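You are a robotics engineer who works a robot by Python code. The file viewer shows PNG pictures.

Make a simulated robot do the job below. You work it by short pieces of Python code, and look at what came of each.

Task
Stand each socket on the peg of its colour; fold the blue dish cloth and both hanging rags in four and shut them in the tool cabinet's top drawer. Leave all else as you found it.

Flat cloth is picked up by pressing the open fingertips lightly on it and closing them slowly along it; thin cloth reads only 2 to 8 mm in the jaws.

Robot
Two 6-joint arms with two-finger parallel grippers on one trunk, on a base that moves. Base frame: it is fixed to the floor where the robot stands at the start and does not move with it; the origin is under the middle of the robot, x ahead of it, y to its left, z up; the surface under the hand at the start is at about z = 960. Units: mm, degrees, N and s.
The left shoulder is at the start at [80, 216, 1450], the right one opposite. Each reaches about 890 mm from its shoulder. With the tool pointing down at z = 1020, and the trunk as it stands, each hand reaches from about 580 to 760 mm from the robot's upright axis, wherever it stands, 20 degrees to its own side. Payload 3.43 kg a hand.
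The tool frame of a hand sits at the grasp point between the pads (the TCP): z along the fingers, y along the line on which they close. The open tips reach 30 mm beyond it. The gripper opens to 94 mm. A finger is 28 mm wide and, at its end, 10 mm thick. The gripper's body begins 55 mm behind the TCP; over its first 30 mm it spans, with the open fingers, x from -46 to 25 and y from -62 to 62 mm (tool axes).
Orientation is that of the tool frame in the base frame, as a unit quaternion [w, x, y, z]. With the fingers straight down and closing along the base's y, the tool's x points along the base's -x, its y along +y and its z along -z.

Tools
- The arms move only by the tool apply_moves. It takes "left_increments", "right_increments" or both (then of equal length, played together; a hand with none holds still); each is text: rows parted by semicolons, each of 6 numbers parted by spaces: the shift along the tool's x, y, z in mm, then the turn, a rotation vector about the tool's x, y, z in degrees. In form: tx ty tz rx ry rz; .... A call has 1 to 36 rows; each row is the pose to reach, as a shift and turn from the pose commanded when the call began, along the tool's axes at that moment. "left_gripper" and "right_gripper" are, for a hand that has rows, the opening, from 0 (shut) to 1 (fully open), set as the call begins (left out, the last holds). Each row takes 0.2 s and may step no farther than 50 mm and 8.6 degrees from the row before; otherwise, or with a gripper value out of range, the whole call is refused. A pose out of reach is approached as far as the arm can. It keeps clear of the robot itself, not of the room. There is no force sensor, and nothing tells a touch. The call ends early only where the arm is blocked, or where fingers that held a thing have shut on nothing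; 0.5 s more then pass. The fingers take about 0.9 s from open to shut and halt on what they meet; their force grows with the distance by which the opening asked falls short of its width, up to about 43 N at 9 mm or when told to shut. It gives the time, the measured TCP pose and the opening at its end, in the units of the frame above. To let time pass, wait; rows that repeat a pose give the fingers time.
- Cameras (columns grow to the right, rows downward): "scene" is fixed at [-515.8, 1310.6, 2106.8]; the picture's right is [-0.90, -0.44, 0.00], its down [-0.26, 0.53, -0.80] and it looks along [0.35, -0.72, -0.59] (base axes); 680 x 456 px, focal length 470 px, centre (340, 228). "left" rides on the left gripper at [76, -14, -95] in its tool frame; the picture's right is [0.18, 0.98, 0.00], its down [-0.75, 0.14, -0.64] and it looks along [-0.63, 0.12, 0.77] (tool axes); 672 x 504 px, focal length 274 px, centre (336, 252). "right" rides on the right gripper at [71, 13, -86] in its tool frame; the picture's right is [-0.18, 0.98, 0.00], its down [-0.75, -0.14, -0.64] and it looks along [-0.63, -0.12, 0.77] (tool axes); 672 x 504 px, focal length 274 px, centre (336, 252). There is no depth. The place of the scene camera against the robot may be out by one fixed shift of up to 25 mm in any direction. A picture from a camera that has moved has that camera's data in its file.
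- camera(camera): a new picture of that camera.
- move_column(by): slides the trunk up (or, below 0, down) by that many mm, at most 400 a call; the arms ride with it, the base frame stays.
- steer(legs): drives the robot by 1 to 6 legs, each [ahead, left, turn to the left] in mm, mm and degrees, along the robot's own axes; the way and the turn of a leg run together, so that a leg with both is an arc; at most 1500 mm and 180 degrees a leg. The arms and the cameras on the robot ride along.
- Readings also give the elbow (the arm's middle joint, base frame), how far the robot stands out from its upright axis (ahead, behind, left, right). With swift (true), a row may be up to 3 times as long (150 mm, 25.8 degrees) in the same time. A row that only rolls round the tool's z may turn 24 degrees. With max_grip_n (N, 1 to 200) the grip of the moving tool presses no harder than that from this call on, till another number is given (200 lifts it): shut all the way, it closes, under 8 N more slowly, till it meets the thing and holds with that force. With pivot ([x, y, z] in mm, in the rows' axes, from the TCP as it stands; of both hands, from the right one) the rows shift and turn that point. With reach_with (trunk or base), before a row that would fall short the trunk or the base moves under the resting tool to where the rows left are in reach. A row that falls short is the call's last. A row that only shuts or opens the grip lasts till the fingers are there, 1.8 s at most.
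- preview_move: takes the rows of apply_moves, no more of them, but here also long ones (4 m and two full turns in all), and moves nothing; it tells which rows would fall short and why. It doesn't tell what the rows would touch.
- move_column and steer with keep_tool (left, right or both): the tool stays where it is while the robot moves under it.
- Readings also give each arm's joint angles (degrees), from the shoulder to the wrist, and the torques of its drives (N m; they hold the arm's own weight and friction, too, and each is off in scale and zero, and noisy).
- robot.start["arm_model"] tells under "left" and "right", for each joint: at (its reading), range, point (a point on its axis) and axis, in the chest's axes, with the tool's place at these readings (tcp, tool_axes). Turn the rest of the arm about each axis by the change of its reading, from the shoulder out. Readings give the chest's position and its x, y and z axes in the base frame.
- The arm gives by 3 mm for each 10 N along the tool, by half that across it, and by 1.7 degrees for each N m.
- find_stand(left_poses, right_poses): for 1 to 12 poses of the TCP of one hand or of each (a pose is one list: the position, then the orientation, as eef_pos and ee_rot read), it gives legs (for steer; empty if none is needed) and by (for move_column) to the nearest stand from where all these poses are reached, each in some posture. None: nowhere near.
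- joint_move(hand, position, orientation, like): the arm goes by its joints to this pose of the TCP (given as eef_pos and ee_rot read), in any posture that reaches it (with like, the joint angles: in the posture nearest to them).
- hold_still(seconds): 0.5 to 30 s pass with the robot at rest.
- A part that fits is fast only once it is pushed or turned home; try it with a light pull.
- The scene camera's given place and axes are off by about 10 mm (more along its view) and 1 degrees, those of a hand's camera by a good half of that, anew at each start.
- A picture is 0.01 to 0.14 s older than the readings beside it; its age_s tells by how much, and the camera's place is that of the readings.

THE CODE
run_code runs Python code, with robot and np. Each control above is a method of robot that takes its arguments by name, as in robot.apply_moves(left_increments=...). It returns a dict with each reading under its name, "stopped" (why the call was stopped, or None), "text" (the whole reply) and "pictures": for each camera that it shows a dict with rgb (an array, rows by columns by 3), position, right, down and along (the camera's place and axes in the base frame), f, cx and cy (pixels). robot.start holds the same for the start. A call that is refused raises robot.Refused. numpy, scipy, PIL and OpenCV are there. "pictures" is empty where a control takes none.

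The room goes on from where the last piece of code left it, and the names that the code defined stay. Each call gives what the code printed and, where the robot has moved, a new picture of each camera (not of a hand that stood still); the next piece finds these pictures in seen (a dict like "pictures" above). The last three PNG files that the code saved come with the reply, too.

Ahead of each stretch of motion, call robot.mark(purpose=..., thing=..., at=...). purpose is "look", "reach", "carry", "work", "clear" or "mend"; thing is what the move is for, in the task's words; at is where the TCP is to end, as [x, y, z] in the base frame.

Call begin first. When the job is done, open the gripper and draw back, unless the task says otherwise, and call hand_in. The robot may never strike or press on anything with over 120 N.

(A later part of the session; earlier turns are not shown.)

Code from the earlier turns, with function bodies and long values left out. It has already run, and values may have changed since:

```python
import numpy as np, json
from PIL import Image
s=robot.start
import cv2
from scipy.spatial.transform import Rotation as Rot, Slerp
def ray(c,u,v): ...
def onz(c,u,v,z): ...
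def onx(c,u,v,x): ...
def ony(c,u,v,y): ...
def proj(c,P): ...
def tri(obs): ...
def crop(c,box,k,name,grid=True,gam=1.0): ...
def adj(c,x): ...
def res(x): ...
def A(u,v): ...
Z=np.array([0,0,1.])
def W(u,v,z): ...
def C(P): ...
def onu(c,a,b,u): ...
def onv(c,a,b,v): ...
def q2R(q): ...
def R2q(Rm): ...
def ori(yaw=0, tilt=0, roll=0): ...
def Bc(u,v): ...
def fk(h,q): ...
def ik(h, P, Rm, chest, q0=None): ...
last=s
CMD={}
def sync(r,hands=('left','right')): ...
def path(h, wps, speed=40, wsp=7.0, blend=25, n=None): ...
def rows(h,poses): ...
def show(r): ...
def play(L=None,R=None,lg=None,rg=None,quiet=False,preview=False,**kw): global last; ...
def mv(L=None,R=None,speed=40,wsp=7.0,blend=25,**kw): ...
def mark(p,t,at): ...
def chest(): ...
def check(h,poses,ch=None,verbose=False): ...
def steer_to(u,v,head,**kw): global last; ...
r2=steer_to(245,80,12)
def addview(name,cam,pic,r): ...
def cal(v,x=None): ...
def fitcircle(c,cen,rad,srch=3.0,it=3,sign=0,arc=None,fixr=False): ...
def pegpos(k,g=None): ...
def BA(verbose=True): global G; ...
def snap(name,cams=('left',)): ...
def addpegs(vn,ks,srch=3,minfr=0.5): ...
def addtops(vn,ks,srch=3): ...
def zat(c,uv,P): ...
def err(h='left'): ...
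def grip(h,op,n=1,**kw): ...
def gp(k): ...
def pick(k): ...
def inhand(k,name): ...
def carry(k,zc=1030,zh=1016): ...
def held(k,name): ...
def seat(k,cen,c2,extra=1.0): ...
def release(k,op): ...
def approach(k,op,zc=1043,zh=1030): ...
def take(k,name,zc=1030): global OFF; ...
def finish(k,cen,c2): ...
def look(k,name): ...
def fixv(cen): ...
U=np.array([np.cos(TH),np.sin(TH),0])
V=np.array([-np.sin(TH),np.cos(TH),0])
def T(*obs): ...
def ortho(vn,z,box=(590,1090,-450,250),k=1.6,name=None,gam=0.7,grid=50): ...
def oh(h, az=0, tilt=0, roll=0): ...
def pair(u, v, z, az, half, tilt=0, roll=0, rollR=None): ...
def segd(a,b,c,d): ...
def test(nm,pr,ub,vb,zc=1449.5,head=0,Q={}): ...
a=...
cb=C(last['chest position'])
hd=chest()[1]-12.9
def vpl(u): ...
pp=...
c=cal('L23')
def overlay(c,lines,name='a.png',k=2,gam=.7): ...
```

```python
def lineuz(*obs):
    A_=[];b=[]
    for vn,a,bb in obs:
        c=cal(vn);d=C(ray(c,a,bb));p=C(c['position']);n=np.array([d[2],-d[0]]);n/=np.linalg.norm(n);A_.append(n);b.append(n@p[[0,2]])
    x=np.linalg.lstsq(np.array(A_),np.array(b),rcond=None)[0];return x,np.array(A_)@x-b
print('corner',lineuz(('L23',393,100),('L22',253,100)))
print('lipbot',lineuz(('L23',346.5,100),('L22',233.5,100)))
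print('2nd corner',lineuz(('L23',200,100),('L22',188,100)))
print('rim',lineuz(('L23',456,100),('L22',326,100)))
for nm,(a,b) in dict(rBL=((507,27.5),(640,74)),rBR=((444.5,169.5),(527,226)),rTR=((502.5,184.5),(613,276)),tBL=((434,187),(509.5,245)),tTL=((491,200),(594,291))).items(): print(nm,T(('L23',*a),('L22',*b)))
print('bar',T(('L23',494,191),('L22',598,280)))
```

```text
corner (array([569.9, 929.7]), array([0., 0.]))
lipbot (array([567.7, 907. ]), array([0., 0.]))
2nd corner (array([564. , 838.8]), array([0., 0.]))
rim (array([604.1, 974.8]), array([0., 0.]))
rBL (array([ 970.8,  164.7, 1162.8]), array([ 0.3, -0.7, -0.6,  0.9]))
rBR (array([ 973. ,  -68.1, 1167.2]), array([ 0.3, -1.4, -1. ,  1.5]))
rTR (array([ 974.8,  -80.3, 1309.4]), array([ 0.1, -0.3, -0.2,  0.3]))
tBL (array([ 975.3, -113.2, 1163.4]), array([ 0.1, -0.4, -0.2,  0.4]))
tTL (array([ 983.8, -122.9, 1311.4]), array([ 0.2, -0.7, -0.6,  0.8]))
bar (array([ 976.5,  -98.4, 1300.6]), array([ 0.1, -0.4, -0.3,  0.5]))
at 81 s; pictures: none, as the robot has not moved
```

```python
p0=CMD['left'][0];tg=p0+U*(564-C(last['left_eef_pos'])[0]-0.5)+Z*(918.3-last['left_eef_pos'][2])
mark('reach','top drawer',tg)
mv(L=[(tg,None)],speed=15,quiet=True)
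r=grip('left',0);print(r['left_joint torques'])
pull=[(tg-U*d,CMD['left'][1]) for d in(4,10,18,30,48,70,95,120,145,170,195,215,230,240)]
play(pull,preview=True);check('left',pull)
```

```text
l uvz [562.6  37.8 917.1] err [-2.1 -1.5 -0.3] [-0.1 -0.1 -0.1] open 24.0 q [0.0, -8.3, 0.0, 73.2, -0.2, 25.3, -89.7]
r uvz [ 591.4 -378.5 1095.2] err [-1.2 -1.3  0.4] [ 0.1 -0.   0. ] open 94.1 q [-2.1, 17.3, 0.0, 111.8, -0.9, -107.1, 1.7]
t 83.2 stopped None chest [  22.2 -178.1 1449.4] 13.0
[1.01, 7.02, -0.29, 9.14, -0.42, 2.34, 0.01]
every row is in reach
left n 14 worst 0.0 min [  0.3 -39.8   0.   73.5  -8.1  25.1 -89.3] max [  5.1  -8.6   0.   90.4  -0.7  39.7 -83.8]
at 83 s; pictures: scene, left
```

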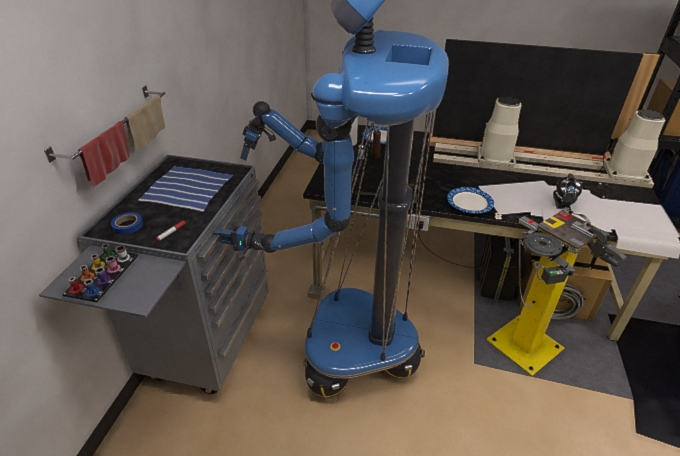

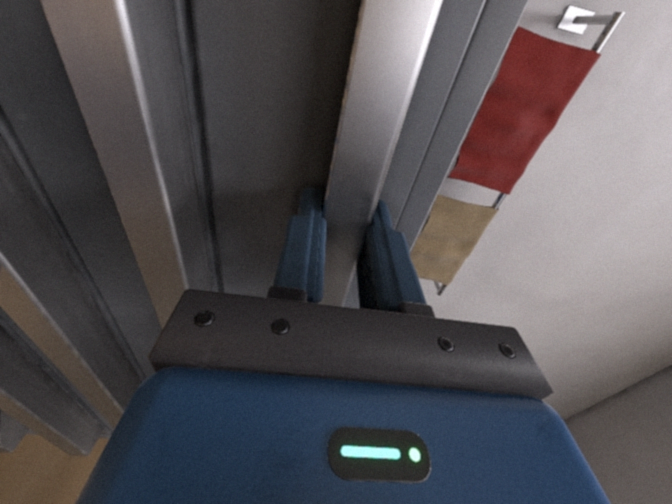

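```python
Rp_=CMD['left'][1];play(pull+[(tg-U*d,Rp_) for d in(255,272)],preview=True)
u0=C(last['left_eef_pos'])[0]
mark('work','top drawer',tg-U*240)
r=play([(tg-U*d,Rp_) for d in(4,10,16)]);print(r['left_joint torques'],'moved',u0-C(r['left_eef_pos'])[0])
```

```text
every row is in reach
l uvz [554.5  37.9 917.1] err [ 5.8 -1.5 -0.3] [-0.1 -0.3 -0. ] open 24.0 q [0.1, -9.9, 0.0, 74.7, -0.2, 25.5, -89.7]
r uvz [ 593.6 -379.  1094.1] err [ 0.9 -1.8 -0.7] [0.  0.1 0. ] open 94.1 q [-2.1, 17.3, 0.0, 111.8, -0.9, -107.1, 1.7]
t 84.3 stopped None chest [  25.2 -178.4 1449.5] 12.9
[1.32, 2.71, -0.57, 8.49, -0.02, 3.03, -0.33] moved 8.102463642930275
at 84 s; pictures: scene, left
```

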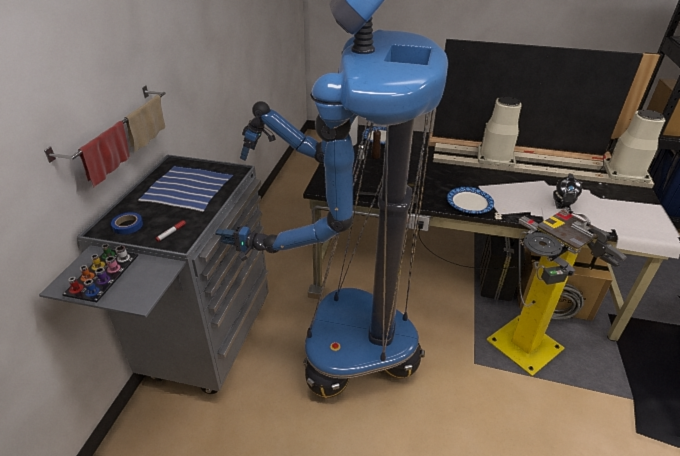

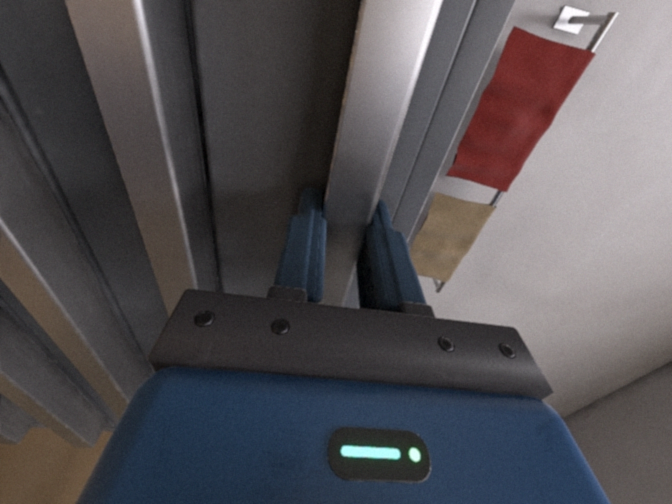

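```python
r=play([(tg-U*d,Rp_) for d in(28,46,70,95,120,145,170,195,218,235,245)]);print(r['left_joint torques'],'moved',u0-C(r['left_eef_pos'])[0])
snap('24',('left','right','scene'))
crop(cal('S24'),(170,150,340,320),6,'a.png',gam=0.7)
```

```text
l uvz [319.6  37.9 917.1] err [-0.2 -1.5 -0.3] [-0.1 -0.2 -0.2] open 23.8 q [4.2, -40.3, 0.0, 90.2, -6.6, 40.6, -84.9]
r uvz [ 591.9 -378.9 1094.7] err [-0.7 -1.7 -0.1] [ 0.1 -0.   0. ] open 94.1 q [-2.1, 17.2, 0.0, 111.7, -0.9, -107.0, 1.7]
t 87.0 stopped None chest [  22.9 -178.6 1449.8] 13.0
[0.66, -2.63, -0.22, 9.48, -0.12, 3.59, 0.36] moved 243.021083191694
at 87 s; pictures: scene, left, a.png
```

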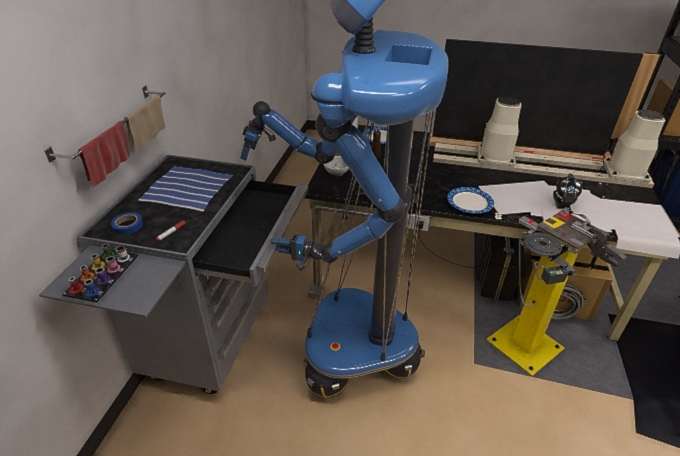

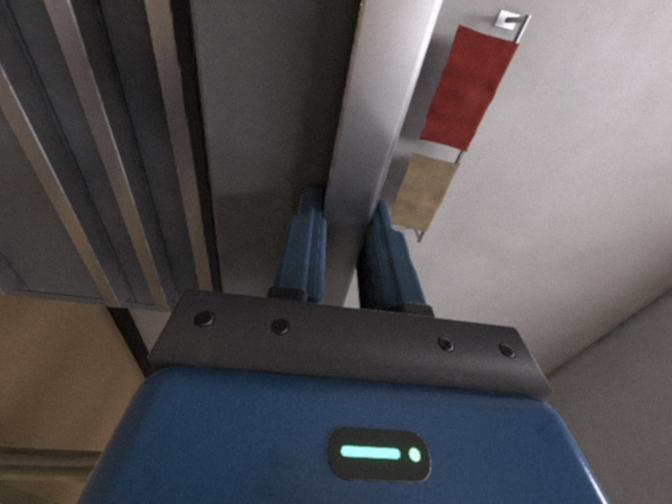

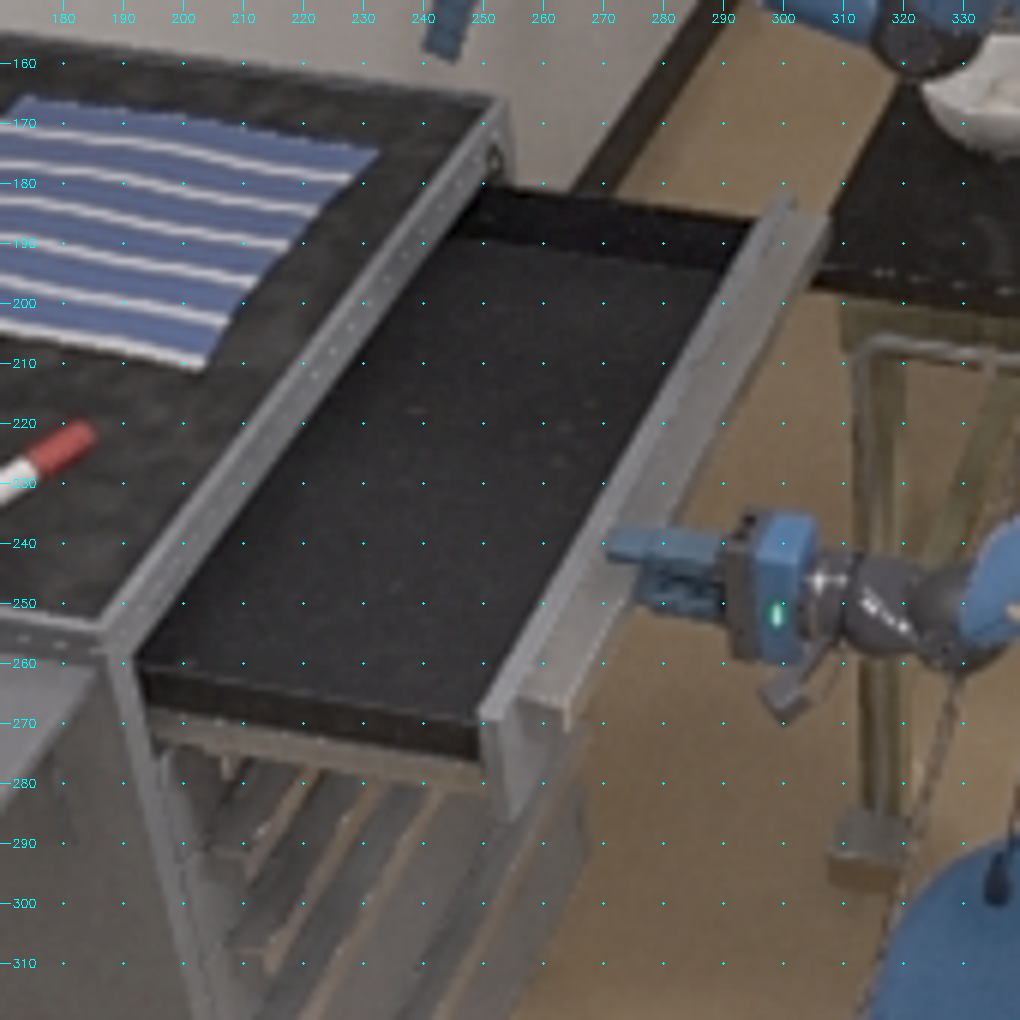

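```python
SC=cal('S24')
for vv in(-412,-405): print('wall top',C(onv(SC,270,183.3,vv)),'floor',C(onv(SC,268,191.7,vv)))
print('left wall',C(onv(SC,220,264.3,200)),'front',C(onz(SC,250,268,932)),C(onz(SC,253,268.5,932)))
Rq=CMD['left'][1];p0=CMD['left'][0];v0=C(p0)[1]
DU=128
pre=pair(830-DU,-208,1035,0,136,0,0)
Lp=path('left',[(p0-U*33,Rq),(p0-U*33+Z*85,oh('left',hd,78)),(W(400,v0,1060),oh('left',hd,50)),(W(560,v0-50,1075),oh('left',0,20)),pre['left']],speed=[17,30,45,45,45],wsp=8,blend=22)
Rp=path('right',[(W(640,-365,1085),oh('right',-45,15)),pre['right']],n=len(Lp))
check('left',Lp);check('right',Rp);play(Lp,Rp,preview=True)
print([np.round(C(p)).tolist() for p,_ in Lp])
```

```text
wall top [ 517.8 -412.   900.7] floor [ 532.  -412.   850.7]
wall top [ 514.9 -405.   905.3] floor [ 529.1 -405.   855.5]
left wall [496.  200.  914.7] front [370.5 210.3 932. ] [358.9 210.2 932. ]
left n 16 worst 0.0 min [ -27.3  -56.     0.    55.9   -3.  -109.6 -131.7] max [  4.8  47.4   0.  141.2  43.5  48.5 -79.7]
right n 16 worst 0.0 min [  -7.5   19.     0.    59.4  -12.4 -111.   -85.2] max [  -2.9   45.7    0.   109.1   -0.  -105.1   -3.6]
every row is in reach
[[303.0, 39.0, 917.0], [291.0, 39.0, 921.0], [287.0, 39.0, 946.0], [287.0, 39.0, 975.0], [293.0, 39.0, 1001.0], [320.0, 39.0, 1019.0], [351.0, 39.0, 1035.0], [383.0, 39.0, 1051.0], [418.0, 34.0, 1062.0], [459.0, 21.0, 1066.0], [501.0, 8.0, 1069.0], [542.0, -5.0, 1073.0], [582.0, -20.0, 1073.0], [622.0, -38.0, 1071.0], [662.0, -55.0, 1068.0], [702.0, -72.0, 1065.0]]
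at 87 s; pictures: scene
```

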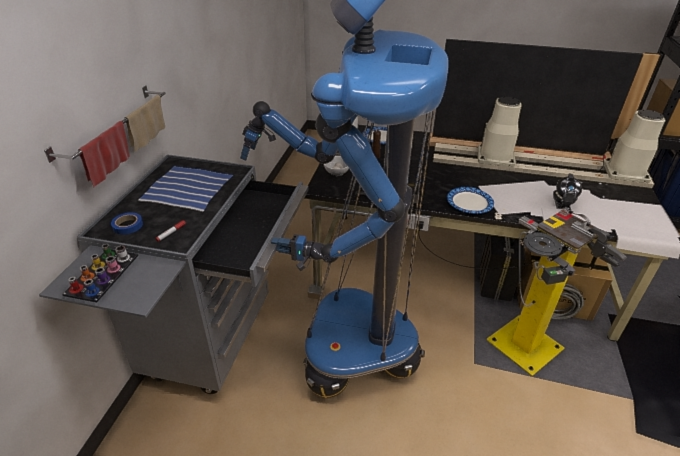

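```python
mark('clear','top drawer',p0-U*36)
grip('left',60,quiet=True)
sh=-0.8*V
Lp=path('left',[(p0-U*36+sh,Rq),(p0-U*36+Z*85+sh,oh('left',hd,78)),(W(400,v0-.8,1060),oh('left',hd,50)),(W(560,v0-50,1075),oh('left',0,20)),pre['left']],speed=[17,30,45,45,45],wsp=8,blend=20)
Rp=path('right',[(W(640,-365,1085),oh('right',-45,15)),pre['right']],n=len(Lp))
mark('reach','blue dish cloth',W(830,-72,988))
play(Lp,Rp,lg=64,rg=64)
snap('25',('left','right','scene'))
```

```text
l uvz [ 700.8  -73.7 1065.7] err [-1.2 -1.7  0.7] [-0.  -0.2  0. ] open 63.8 q [-10.5, 47.3, 0.0, 56.5, 0.0, -103.6, -79.5]
r uvz [ 701.8 -343.9 1065. ] err [-0.2  0.1  0. ] [-0.  -0.2  0. ] open 64.1 q [-4.7, 45.7, 0.0, 59.5, -0.1, -105.0, -85.3]
t 92.8 stopped None chest [  21.9 -178.5 1449.6] 13.0
at 93 s; pictures: scene, right, left
```

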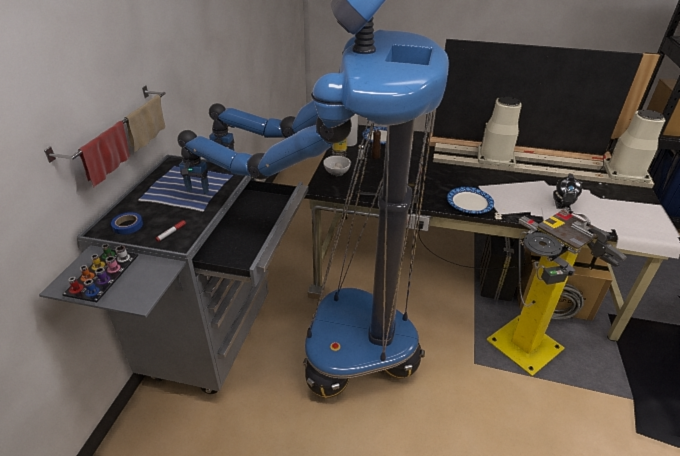

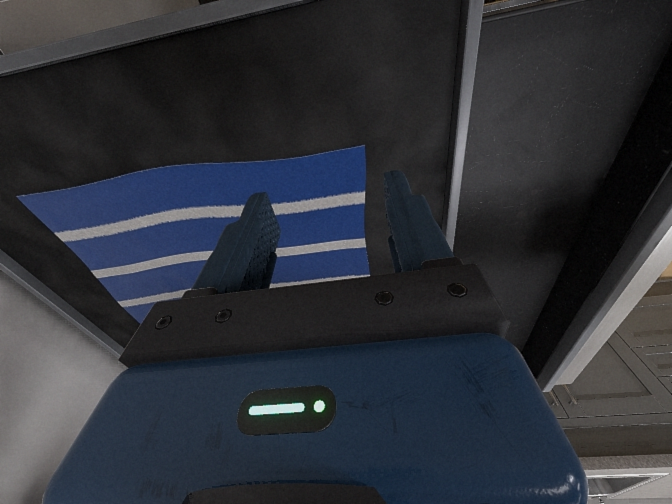

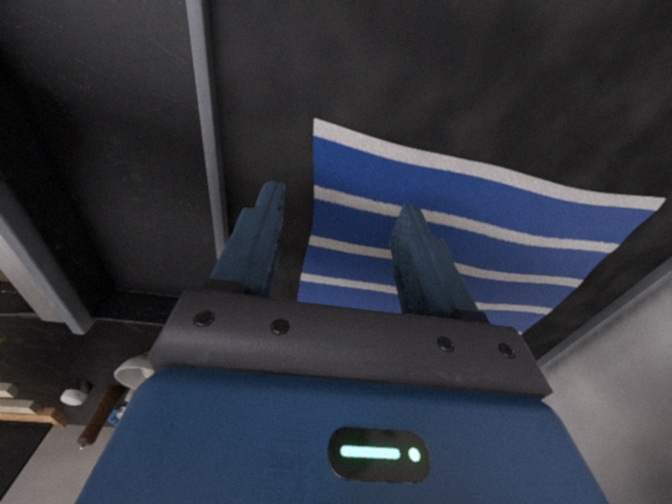

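```python
crop(cal('S25'),(290,110,440,350),5,'a.png',gam=0.7)
def robcam(vn,r):
    c=dict(cal(vn));Rc=np.array(r['chest axes']).T;p=np.array(r['chest position'])*[1,1,0]
    c['position']=Rc.T@(c['position']-p)
    for k in('right','down','along'): c[k]=Rc.T@c[k]
    return c
c0=robcam('S0',s);c2=robcam('S2',r2);c25=robcam('S25',last)
print(tri([(c0,302,350),(c2,246,361),(c25,310.5,328)]))
print(tri([(c0,341,316),(c2,281,320),(c25,336,293)]))
for z in (835,930):
  for y in (60,80,100,120):
    print(z,y,[ (x,np.round(proj(c2,[x,y,z])).tolist(),np.round(proj(c0,[x,y,z])).tolist()) for x in(80,120,160)])
```

```text
(array([203.5, 134.3, 354.7]), [array([ 0.1, -0.6]), array([-0.2,  0.3]), array([0.1, 0.2])])
(array([ 148.8, -165.4,  312.6]), [array([ 0.2, -0.4]), array([-0.2,  0.5]), array([-0. , -0.1])])
835 60 [(80, [270.0, 276.0], [334.0, 270.0]), (120, [260.0, 274.0], [325.0, 267.0]), (160, [250.0, 272.0], [317.0, 264.0])]
835 80 [(80, [268.0, 279.0], [332.0, 273.0]), (120, [258.0, 277.0], [323.0, 270.0]), (160, [248.0, 275.0], [314.0, 267.0])]
835 100 [(80, [266.0, 283.0], [330.0, 276.0]), (120, [256.0, 281.0], [321.0, 273.0]), (160, [246.0, 279.0], [312.0, 270.0])]
835 120 [(80, [264.0, 286.0], [327.0, 279.0]), (120, [254.0, 284.0], [318.0, 276.0]), (160, [244.0, 282.0], [309.0, 273.0])]
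930 60 [(80, [268.0, 257.0], [334.0, 251.0]), (120, [258.0, 255.0], [325.0, 248.0]), (160, [248.0, 254.0], [316.0, 245.0])]
930 80 [(80, [266.0, 261.0], [332.0, 254.0]), (120, [256.0, 259.0], [323.0, 251.0]), (160, [246.0, 257.0], [314.0, 248.0])]
930 100 [(80, [264.0, 264.0], [330.0, 257.0]), (120, [254.0, 262.0], [320.0, 254.0]), (160, [244.0, 260.0], [311.0, 251.0])]
930 120 [(80, [262.0, 267.0], [327.0, 260.0]), (120, [252.0, 266.0], [318.0, 257.0]), (160, [242.0, 264.0], [309.0, 254.0])]
at 93 s; pictures: a.png
```

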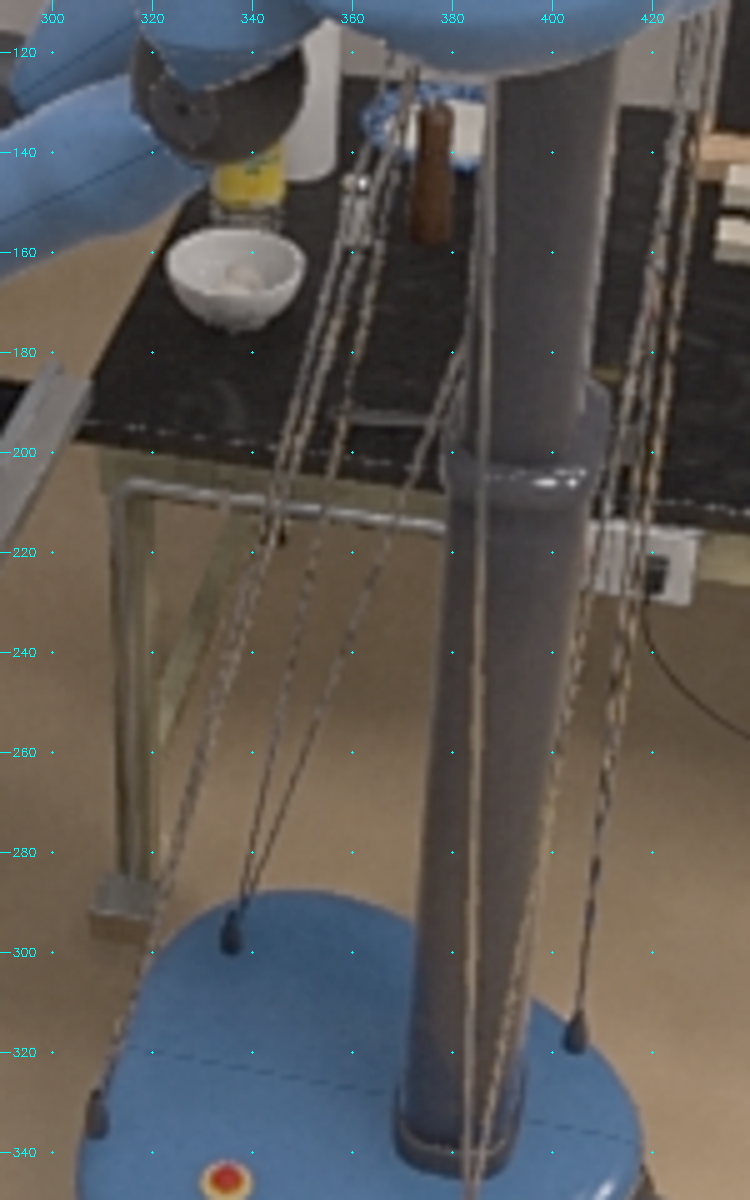

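```python
mark('reach','blue dish cloth',W(830,-72,1065))
r=steer_to(151,-178.5,12.95)
snap('26',('left','right','scene'))
print('NL',T(('L25',314,118.5),('L26',*proj(cal('L26'),W(677,-47,961)))))
ortho('L26',961,box=(640,1020,-230,0),k=3,name='a.png');ortho('R26',961,box=(640,1020,-410,-180),k=3,name='b.png');
for vn,uv in(('L25',(314,118.5)),('L25',(666,198.5)),('R25',(365,145)),('R25',(17,195.5))): print(vn,C(onz(cal(vn),*uv,961)))
```

```text
l uvz [ 827.3  -73.5 1066.5] err [0. 0. 0.] [0. 0. 0.] open 63.8 q [-10.5, 47.3, 0.0, 56.4, 0.0, -103.6, -79.5]
r uvz [ 828.3 -343.8 1066.2] err [0. 0. 0.] [0. 0. 0.] open 64.1 q [-4.7, 45.7, 0.0, 59.5, -0.1, -105.0, -85.3]
t 95.0 stopped None chest [ 147.7 -178.5 1449.6] 12.9
NL (array([678.2, -45.4, 962.6]), array([-0.2,  1.7, -0.3, -1.9]))
L25 [678.2 -44.7 961. ]
L25 [984.3 -53.1 961. ]
R25 [ 675.8 -349.5  961. ]
R25 [ 981.7 -357.1  961. ]
at 95 s; pictures: scene, right, left, a.png, b.png
```

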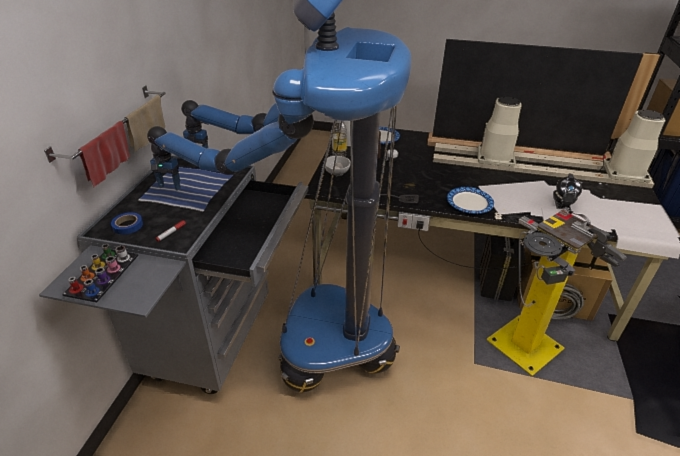

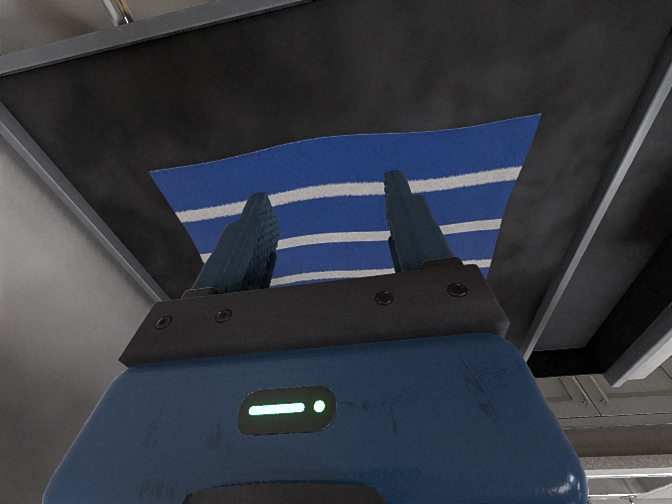

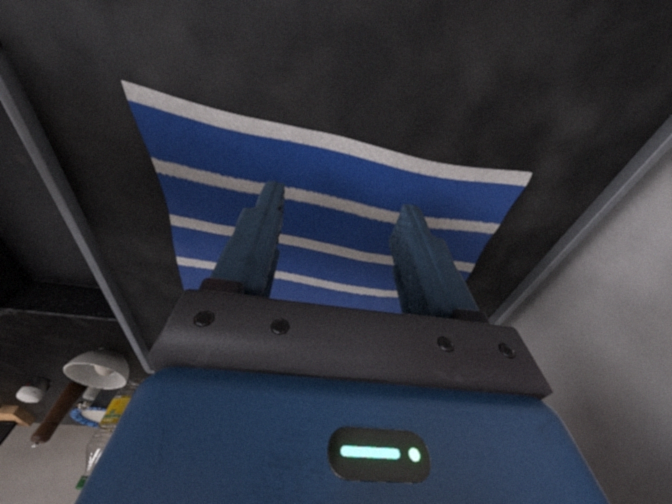

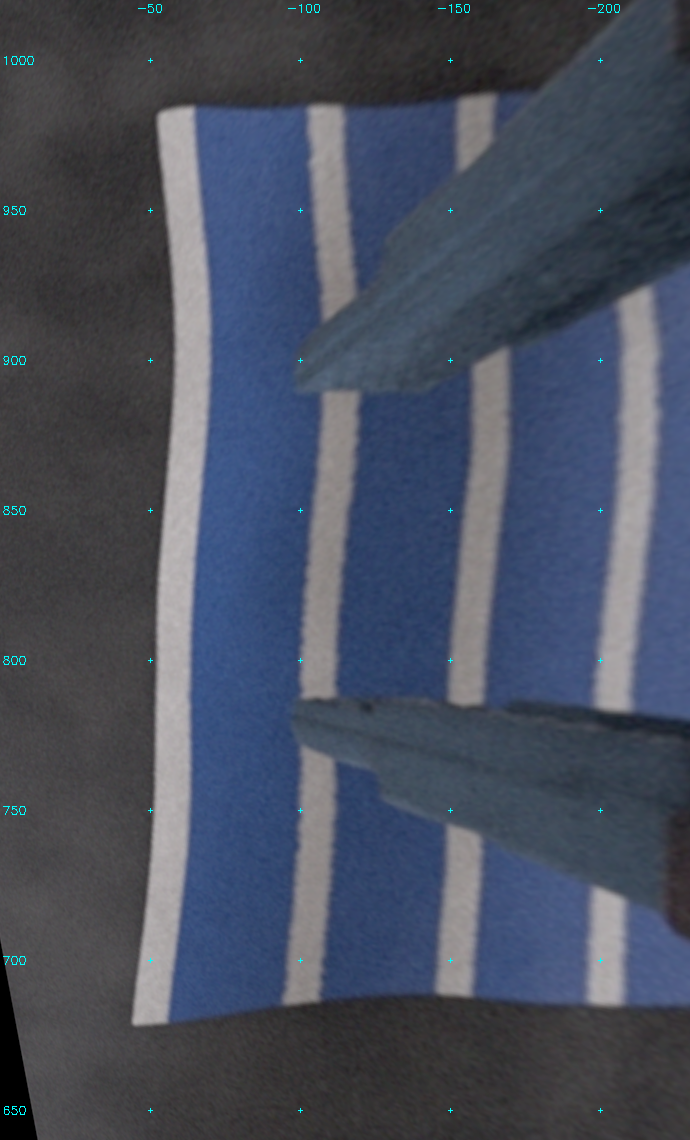

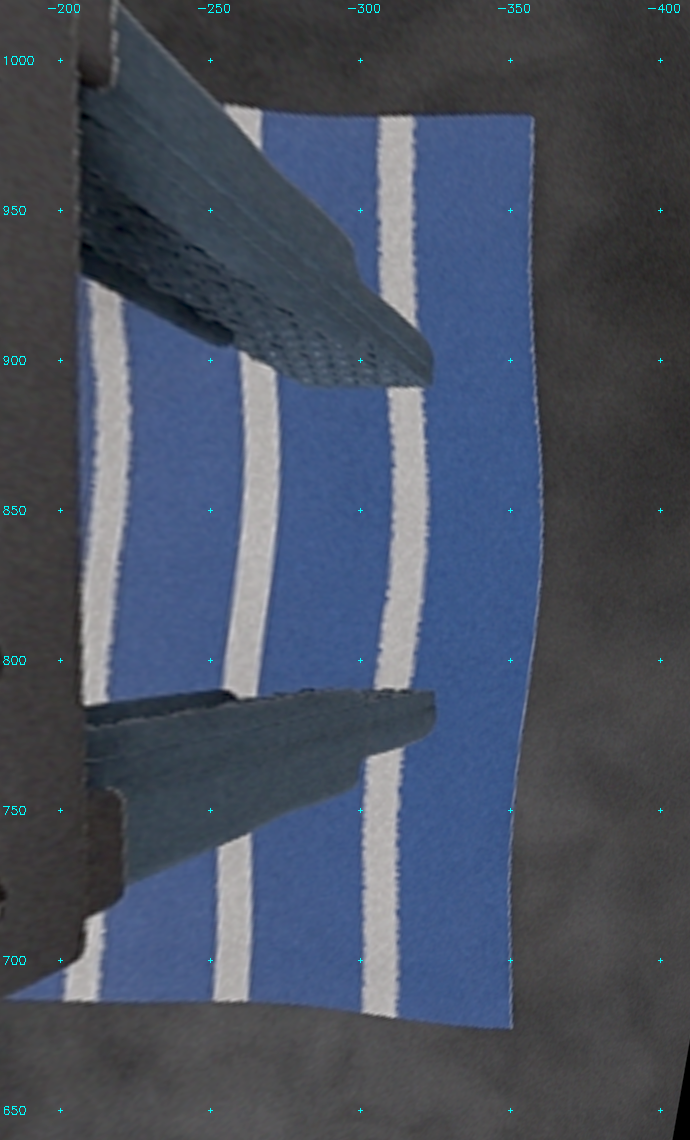

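```python
def tq(r=None):
    r=r or last;print('torques L',r['left_joint torques'],'R',r['right_joint torques'])
tq()
tl=W(833,-69,988.5);tr=W(831.5,-344,988.5)
mark('reach','blue dish cloth',tl)
mv(L=[(tl+Z*12,oh('left')),(tl,None)],R=[(tr+Z*12,oh('right')),(tr,None)],speed=[30,7],blend=0);tq()
snap('27',('left','right'))
```

```text
torques L [0.69, 15.04, -0.41, 5.44, -0.35, -0.02, -0.01] R [-2.12, 18.0, 0.05, 7.46, 0.01, 0.28, -0.1]
l uvz [833.9 -69.  991.9] err [ 0.9 -0.   3.4] [-0.  -0.2  0. ] open 63.8 q [-10.0, 49.1, 0.0, 39.5, -0.1, -88.4, -80.0]
r uvz [ 832.6 -344.   992.3] err [1.1 0.  3.8] [-0.1 -0.2  0.1] open 64.1 q [-4.7, 46.3, 0.0, 45.0, -0.1, -91.1, -85.3]
t 96.3 stopped None chest [ 147.5 -178.3 1449.9] 12.9
torques L [0.72, 12.1, -0.22, 3.3, -0.26, 0.03, -0.04] R [-1.25, 13.93, -0.04, 5.16, -0.01, 0.4, -0.11]
at 96 s; pictures: scene, right, left
```

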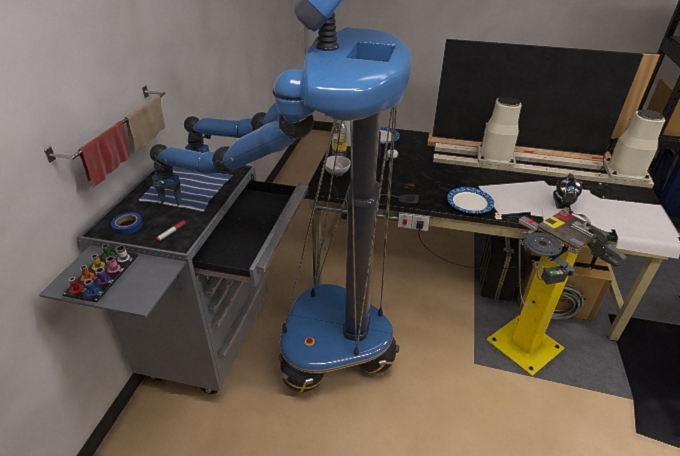

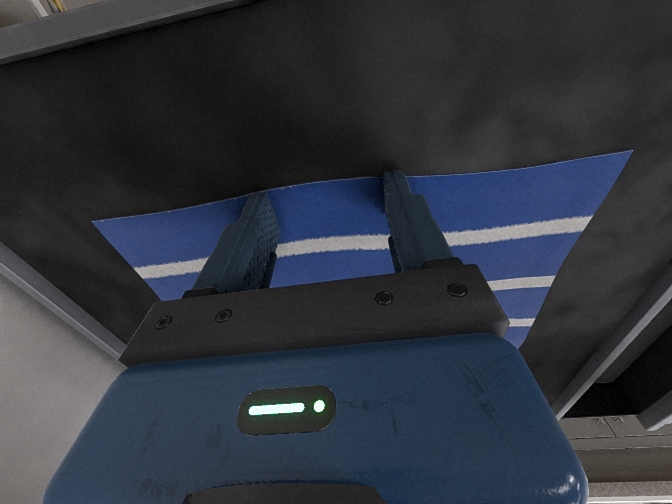

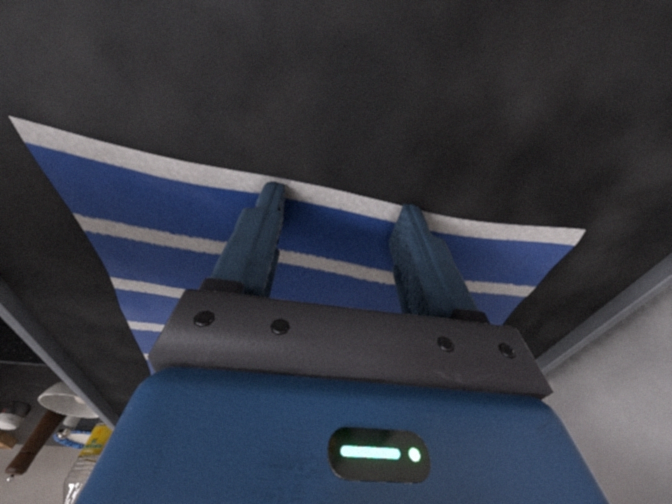

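```python
def both(op,n=1,**kw): return play([CMD['left']]*n,[CMD['right']]*n,lg=op,rg=op,**kw)
mark('work','blue dish cloth',tl)
both(0,max_grip_n=7);tq()
snap('28',('left','right'))
crop(cal('L28'),(200,110,480,310),4,'a.png',gam=0.7);crop(cal('R28'),(200,110,480,310),4,'b.png',gam=0.7)
```

```text
l uvz [834.2 -69.3 991.9] err [ 1.2 -0.3  3.4] [-0.  -0.3  0.1] open 8.4 q [-10.0, 49.0, 0.0, 39.7, 0.0, -88.5, -79.9]
r uvz [ 833.  -343.6  992.3] err [1.5 0.4 3.8] [-0.1 -0.2  0.1] open 7.9 q [-4.7, 46.3, 0.0, 45.0, -0.1, -91.2, -85.3]
t 100.8 stopped None chest [ 147.6 -178.3 1449.6] 12.9
torques L [0.91, 12.81, -0.79, 3.73, -0.33, 0.15, -0.05] R [-1.99, 14.48, -0.14, 4.67, 0.06, 0.04, -0.07]
at 101 s; pictures: scene, right, left, a.png, b.png
```

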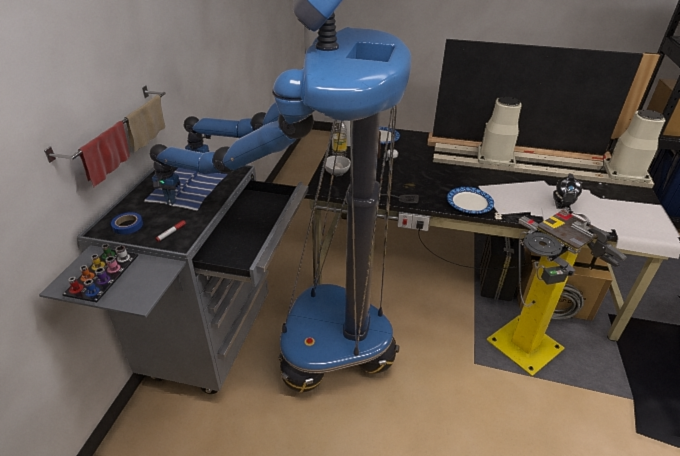

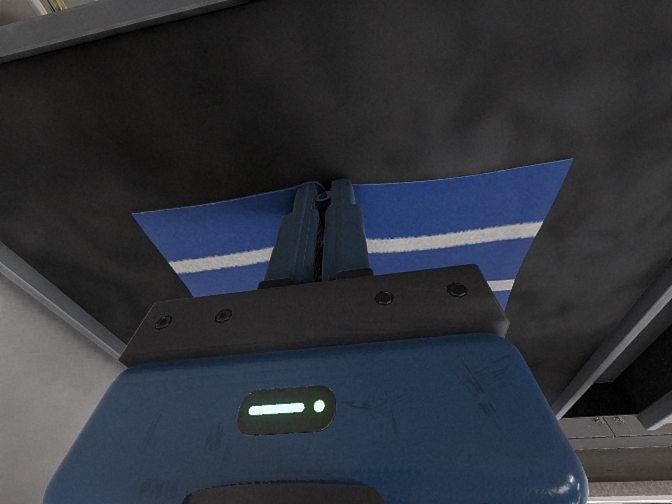

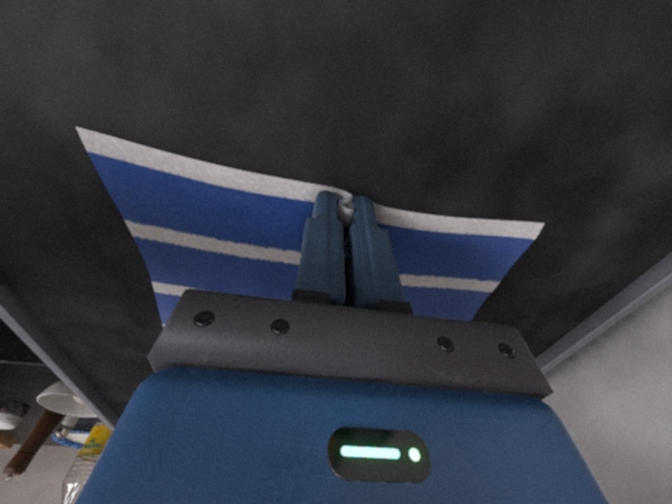

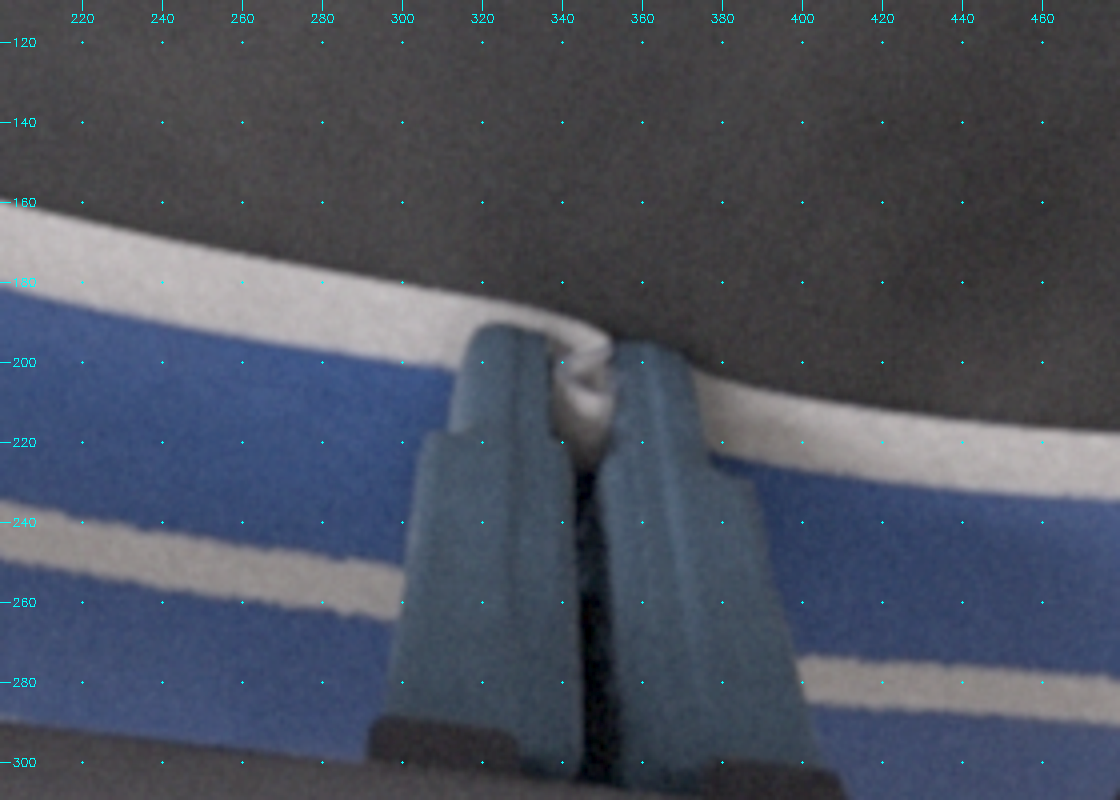

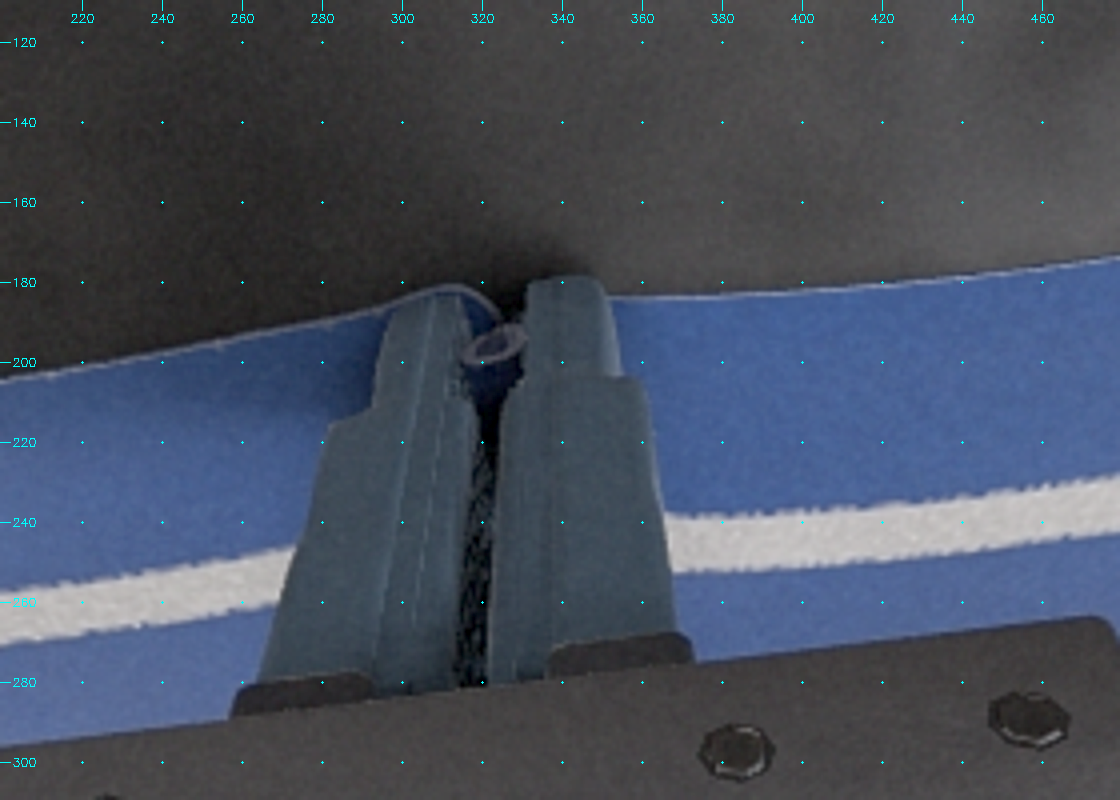

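```python
for vn,uv in(('L28',(76.5,126.5)),('L28',(545,223)),('R28',(573,158)),('R28',(131.5,213))): print(vn,C(onz(cal(vn),*uv,962)))
ZT=962.
def pairpath(wps,speed=25,wsp=6.,half=None):
    # wps: rows of (u,v,z,az,half,tilt,rollL,rollR) of the tips' middle; first row is the present state
    wps=np.array(wps,float);spd=np.broadcast_to(speed,len(wps)-1)
    d=[]
    for i,(a,b) in enumerate(zip(wps[:-1],wps[1:])):
        pa,pb=pair(*a),pair(*b)
        d.append(max(max(np.linalg.norm(pa[h][0]-pb[h][0])/spd[i],np.degrees(Rot.from_matrix(pa[h][1].T@pb[h][1]).magnitude())/wsp) for h in pa))
    Tt=np.r_[0,np.cumsum(d)];N=int(np.ceil(Tt[-1]))
    ts=np.linspace(0,Tt[-1],N+1);X=np.array([[np.interp(t,Tt,wps[:,j]) for j in range(8)] for t in ts])
    if N>2: X[1:-1]=0.2*X[:-2]+0.6*X[1:-1]+0.2*X[2:]
    prs=[pair(*x) for x in X[1:]]
    return [p['left'] for p in prs],[p['right'] for p in prs]
def nd(th): a=np.radians(th);return np.array([np.cos(a),-np.sin(a)]),np.array([np.sin(a),np.cos(a)])
th=28;c0=np.array([772,-205.]);n_,d_=nd(th)
st=(832.2,-206.5,958.5,0,137.5,0,0,0)
top=(*(c0+95*n_),1108,-th,137.5,28,0,0)
Lp,Rp=pairpath([st,(832.2,-206.5,985,0,137.5,3,0,0),(835,-210,1075,-4,137.5,20,0,0),top],speed=[12,25,25])
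check('left',Lp);check('right',Rp)
mark('work','blue dish cloth',Lp[-1][0])
play([CMD['left']]+Lp,[CMD['right']]+Rp,lg=0,rg=0,max_grip_n=30)
snap('29',('left','right','scene'))
crop(cal('S29'),(120,110,270,230),8,'a.png',gam=0.7)
```

```text
L28 [707.2 -44.  962. ]
L28 [954.1 -52.6 962. ]
R28 [ 705.9 -350.9  962. ]
R28 [ 951.7 -358.2  962. ]
left n 11 worst 0.0 min [ -11.    38.     0.    44.8   -2.1  -97.2 -106.1] max [-10.1  48.6   0.   77.7   8.  -83.8 -79.9]
right n 11 worst 0.0 min [  -9.    27.7    0.    48.9  -17.1 -105.   -85.2] max [ -4.7  45.    0.  100.9  -0.1 -92.7 -60.8]
l uvz [ 908.1 -122.7 1133.9] err [ 0.1 -1.2 -0.6] [-0.2  0.1  0.2] open 2.6 q [-11.0, 48.2, 0.0, 62.9, 8.0, -84.2, -105.7]
r uvz [ 779.2 -365.1 1134.4] err [ 0.3 -0.7 -0.1] [-0.1  0.4  0.1] open 2.6 q [-9.0, 27.6, 0.0, 101.3, -17.1, -105.6, -61.1]
t 104.6 stopped None chest [ 149.9 -178.5 1449.6] 12.9
at 105 s; pictures: scene, right, left, a.png
```

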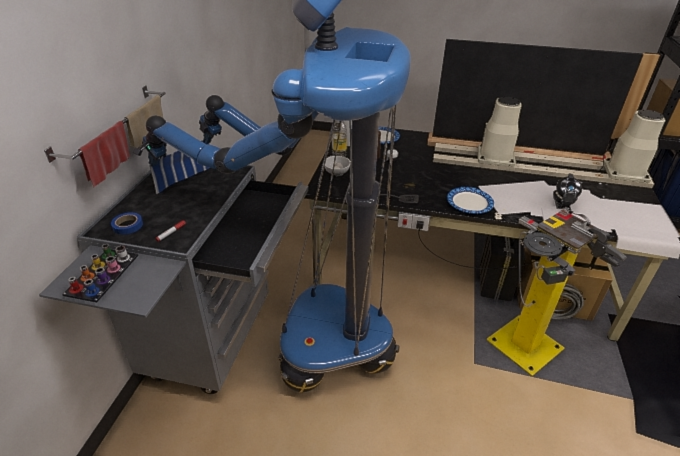

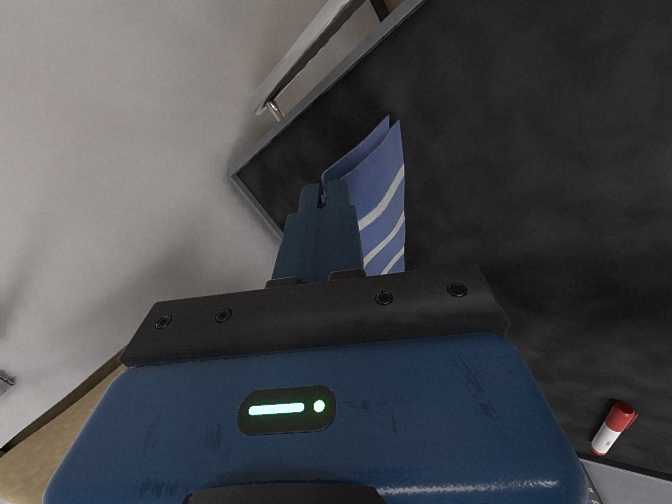

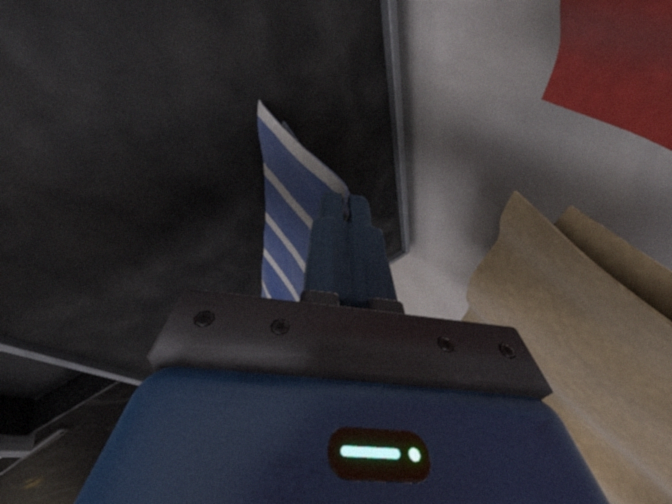

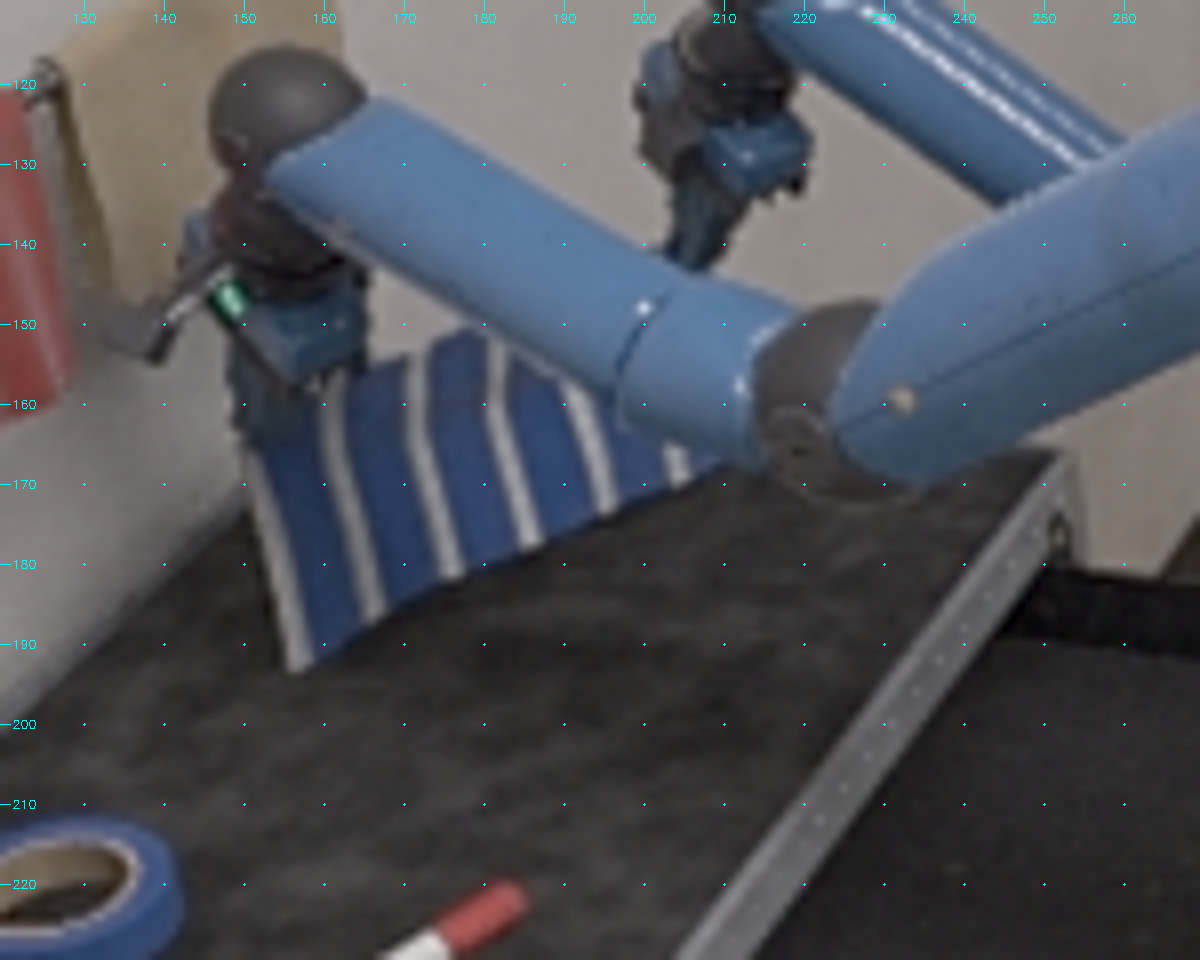

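```python
P,e=T(('L29',259,99),('S29',155.7,193.7));print(P,e)
Lh=1108-P[2];print('hang',Lh)
e0=c0+95*n_
zt=ZT+Lh
wp=[top,(*(e0-6*n_),zt-4,-th,137.5,28,0,0),(*(e0-50*n_),zt-32,-th,137.5,30,0,0),(*(e0-135*n_),ZT+24,-th,137.5,36,0,0),(*(e0-156*n_),ZT+12,-th,137.5,38,0,0)]
Lp,Rp=pairpath(wp,speed=[12,16,20,12])
a=check('left',Lp);b=check('right',Rp)
assert 110<Lh<145 and max(a,b)<1.5
mark('work','blue dish cloth',Lp[-1][0])
play(Lp,Rp)
snap('30',('left','right','scene'))
crop(cal('S30'),(120,130,270,250),8,'a.png',gam=0.7)
```

```text
[ 926.5 -105.1  969.4] [-0.3  0.8 -0.2  0.1]
hang 138.5708530307794
left n 13 worst 0.0 min [ -10.7   12.     0.    64.5    8.1  -84.8 -114.9] max [  -3.3   46.4    0.    94.8   15.7  -72.1 -106.3]
right n 13 worst 0.0 min [ -29.    -1.5    0.   102.1  -31.1 -104.3  -60.1] max [ -9.7  25.8   0.  111.3 -17.3 -87.2 -37.8]
l uvz [766.2 -47.2 997.2] err [-0.2 -1.  -0.4] [ 0.1  0.3 -0.1] open 2.6 q [-3.5, 12.1, 0.0, 94.7, 15.5, -72.4, -114.8]
r uvz [ 636.9 -289.9  997.6] err [-0.4 -0.8 -0. ] [0.2 0.1 0. ] open 2.6 q [-28.8, -1.7, 0.0, 111.6, -31.0, -87.2, -37.9]
t 108.5 stopped None chest [ 149.8 -178.5 1449.6] 12.9
at 109 s; pictures: scene, right, left, a.png
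```

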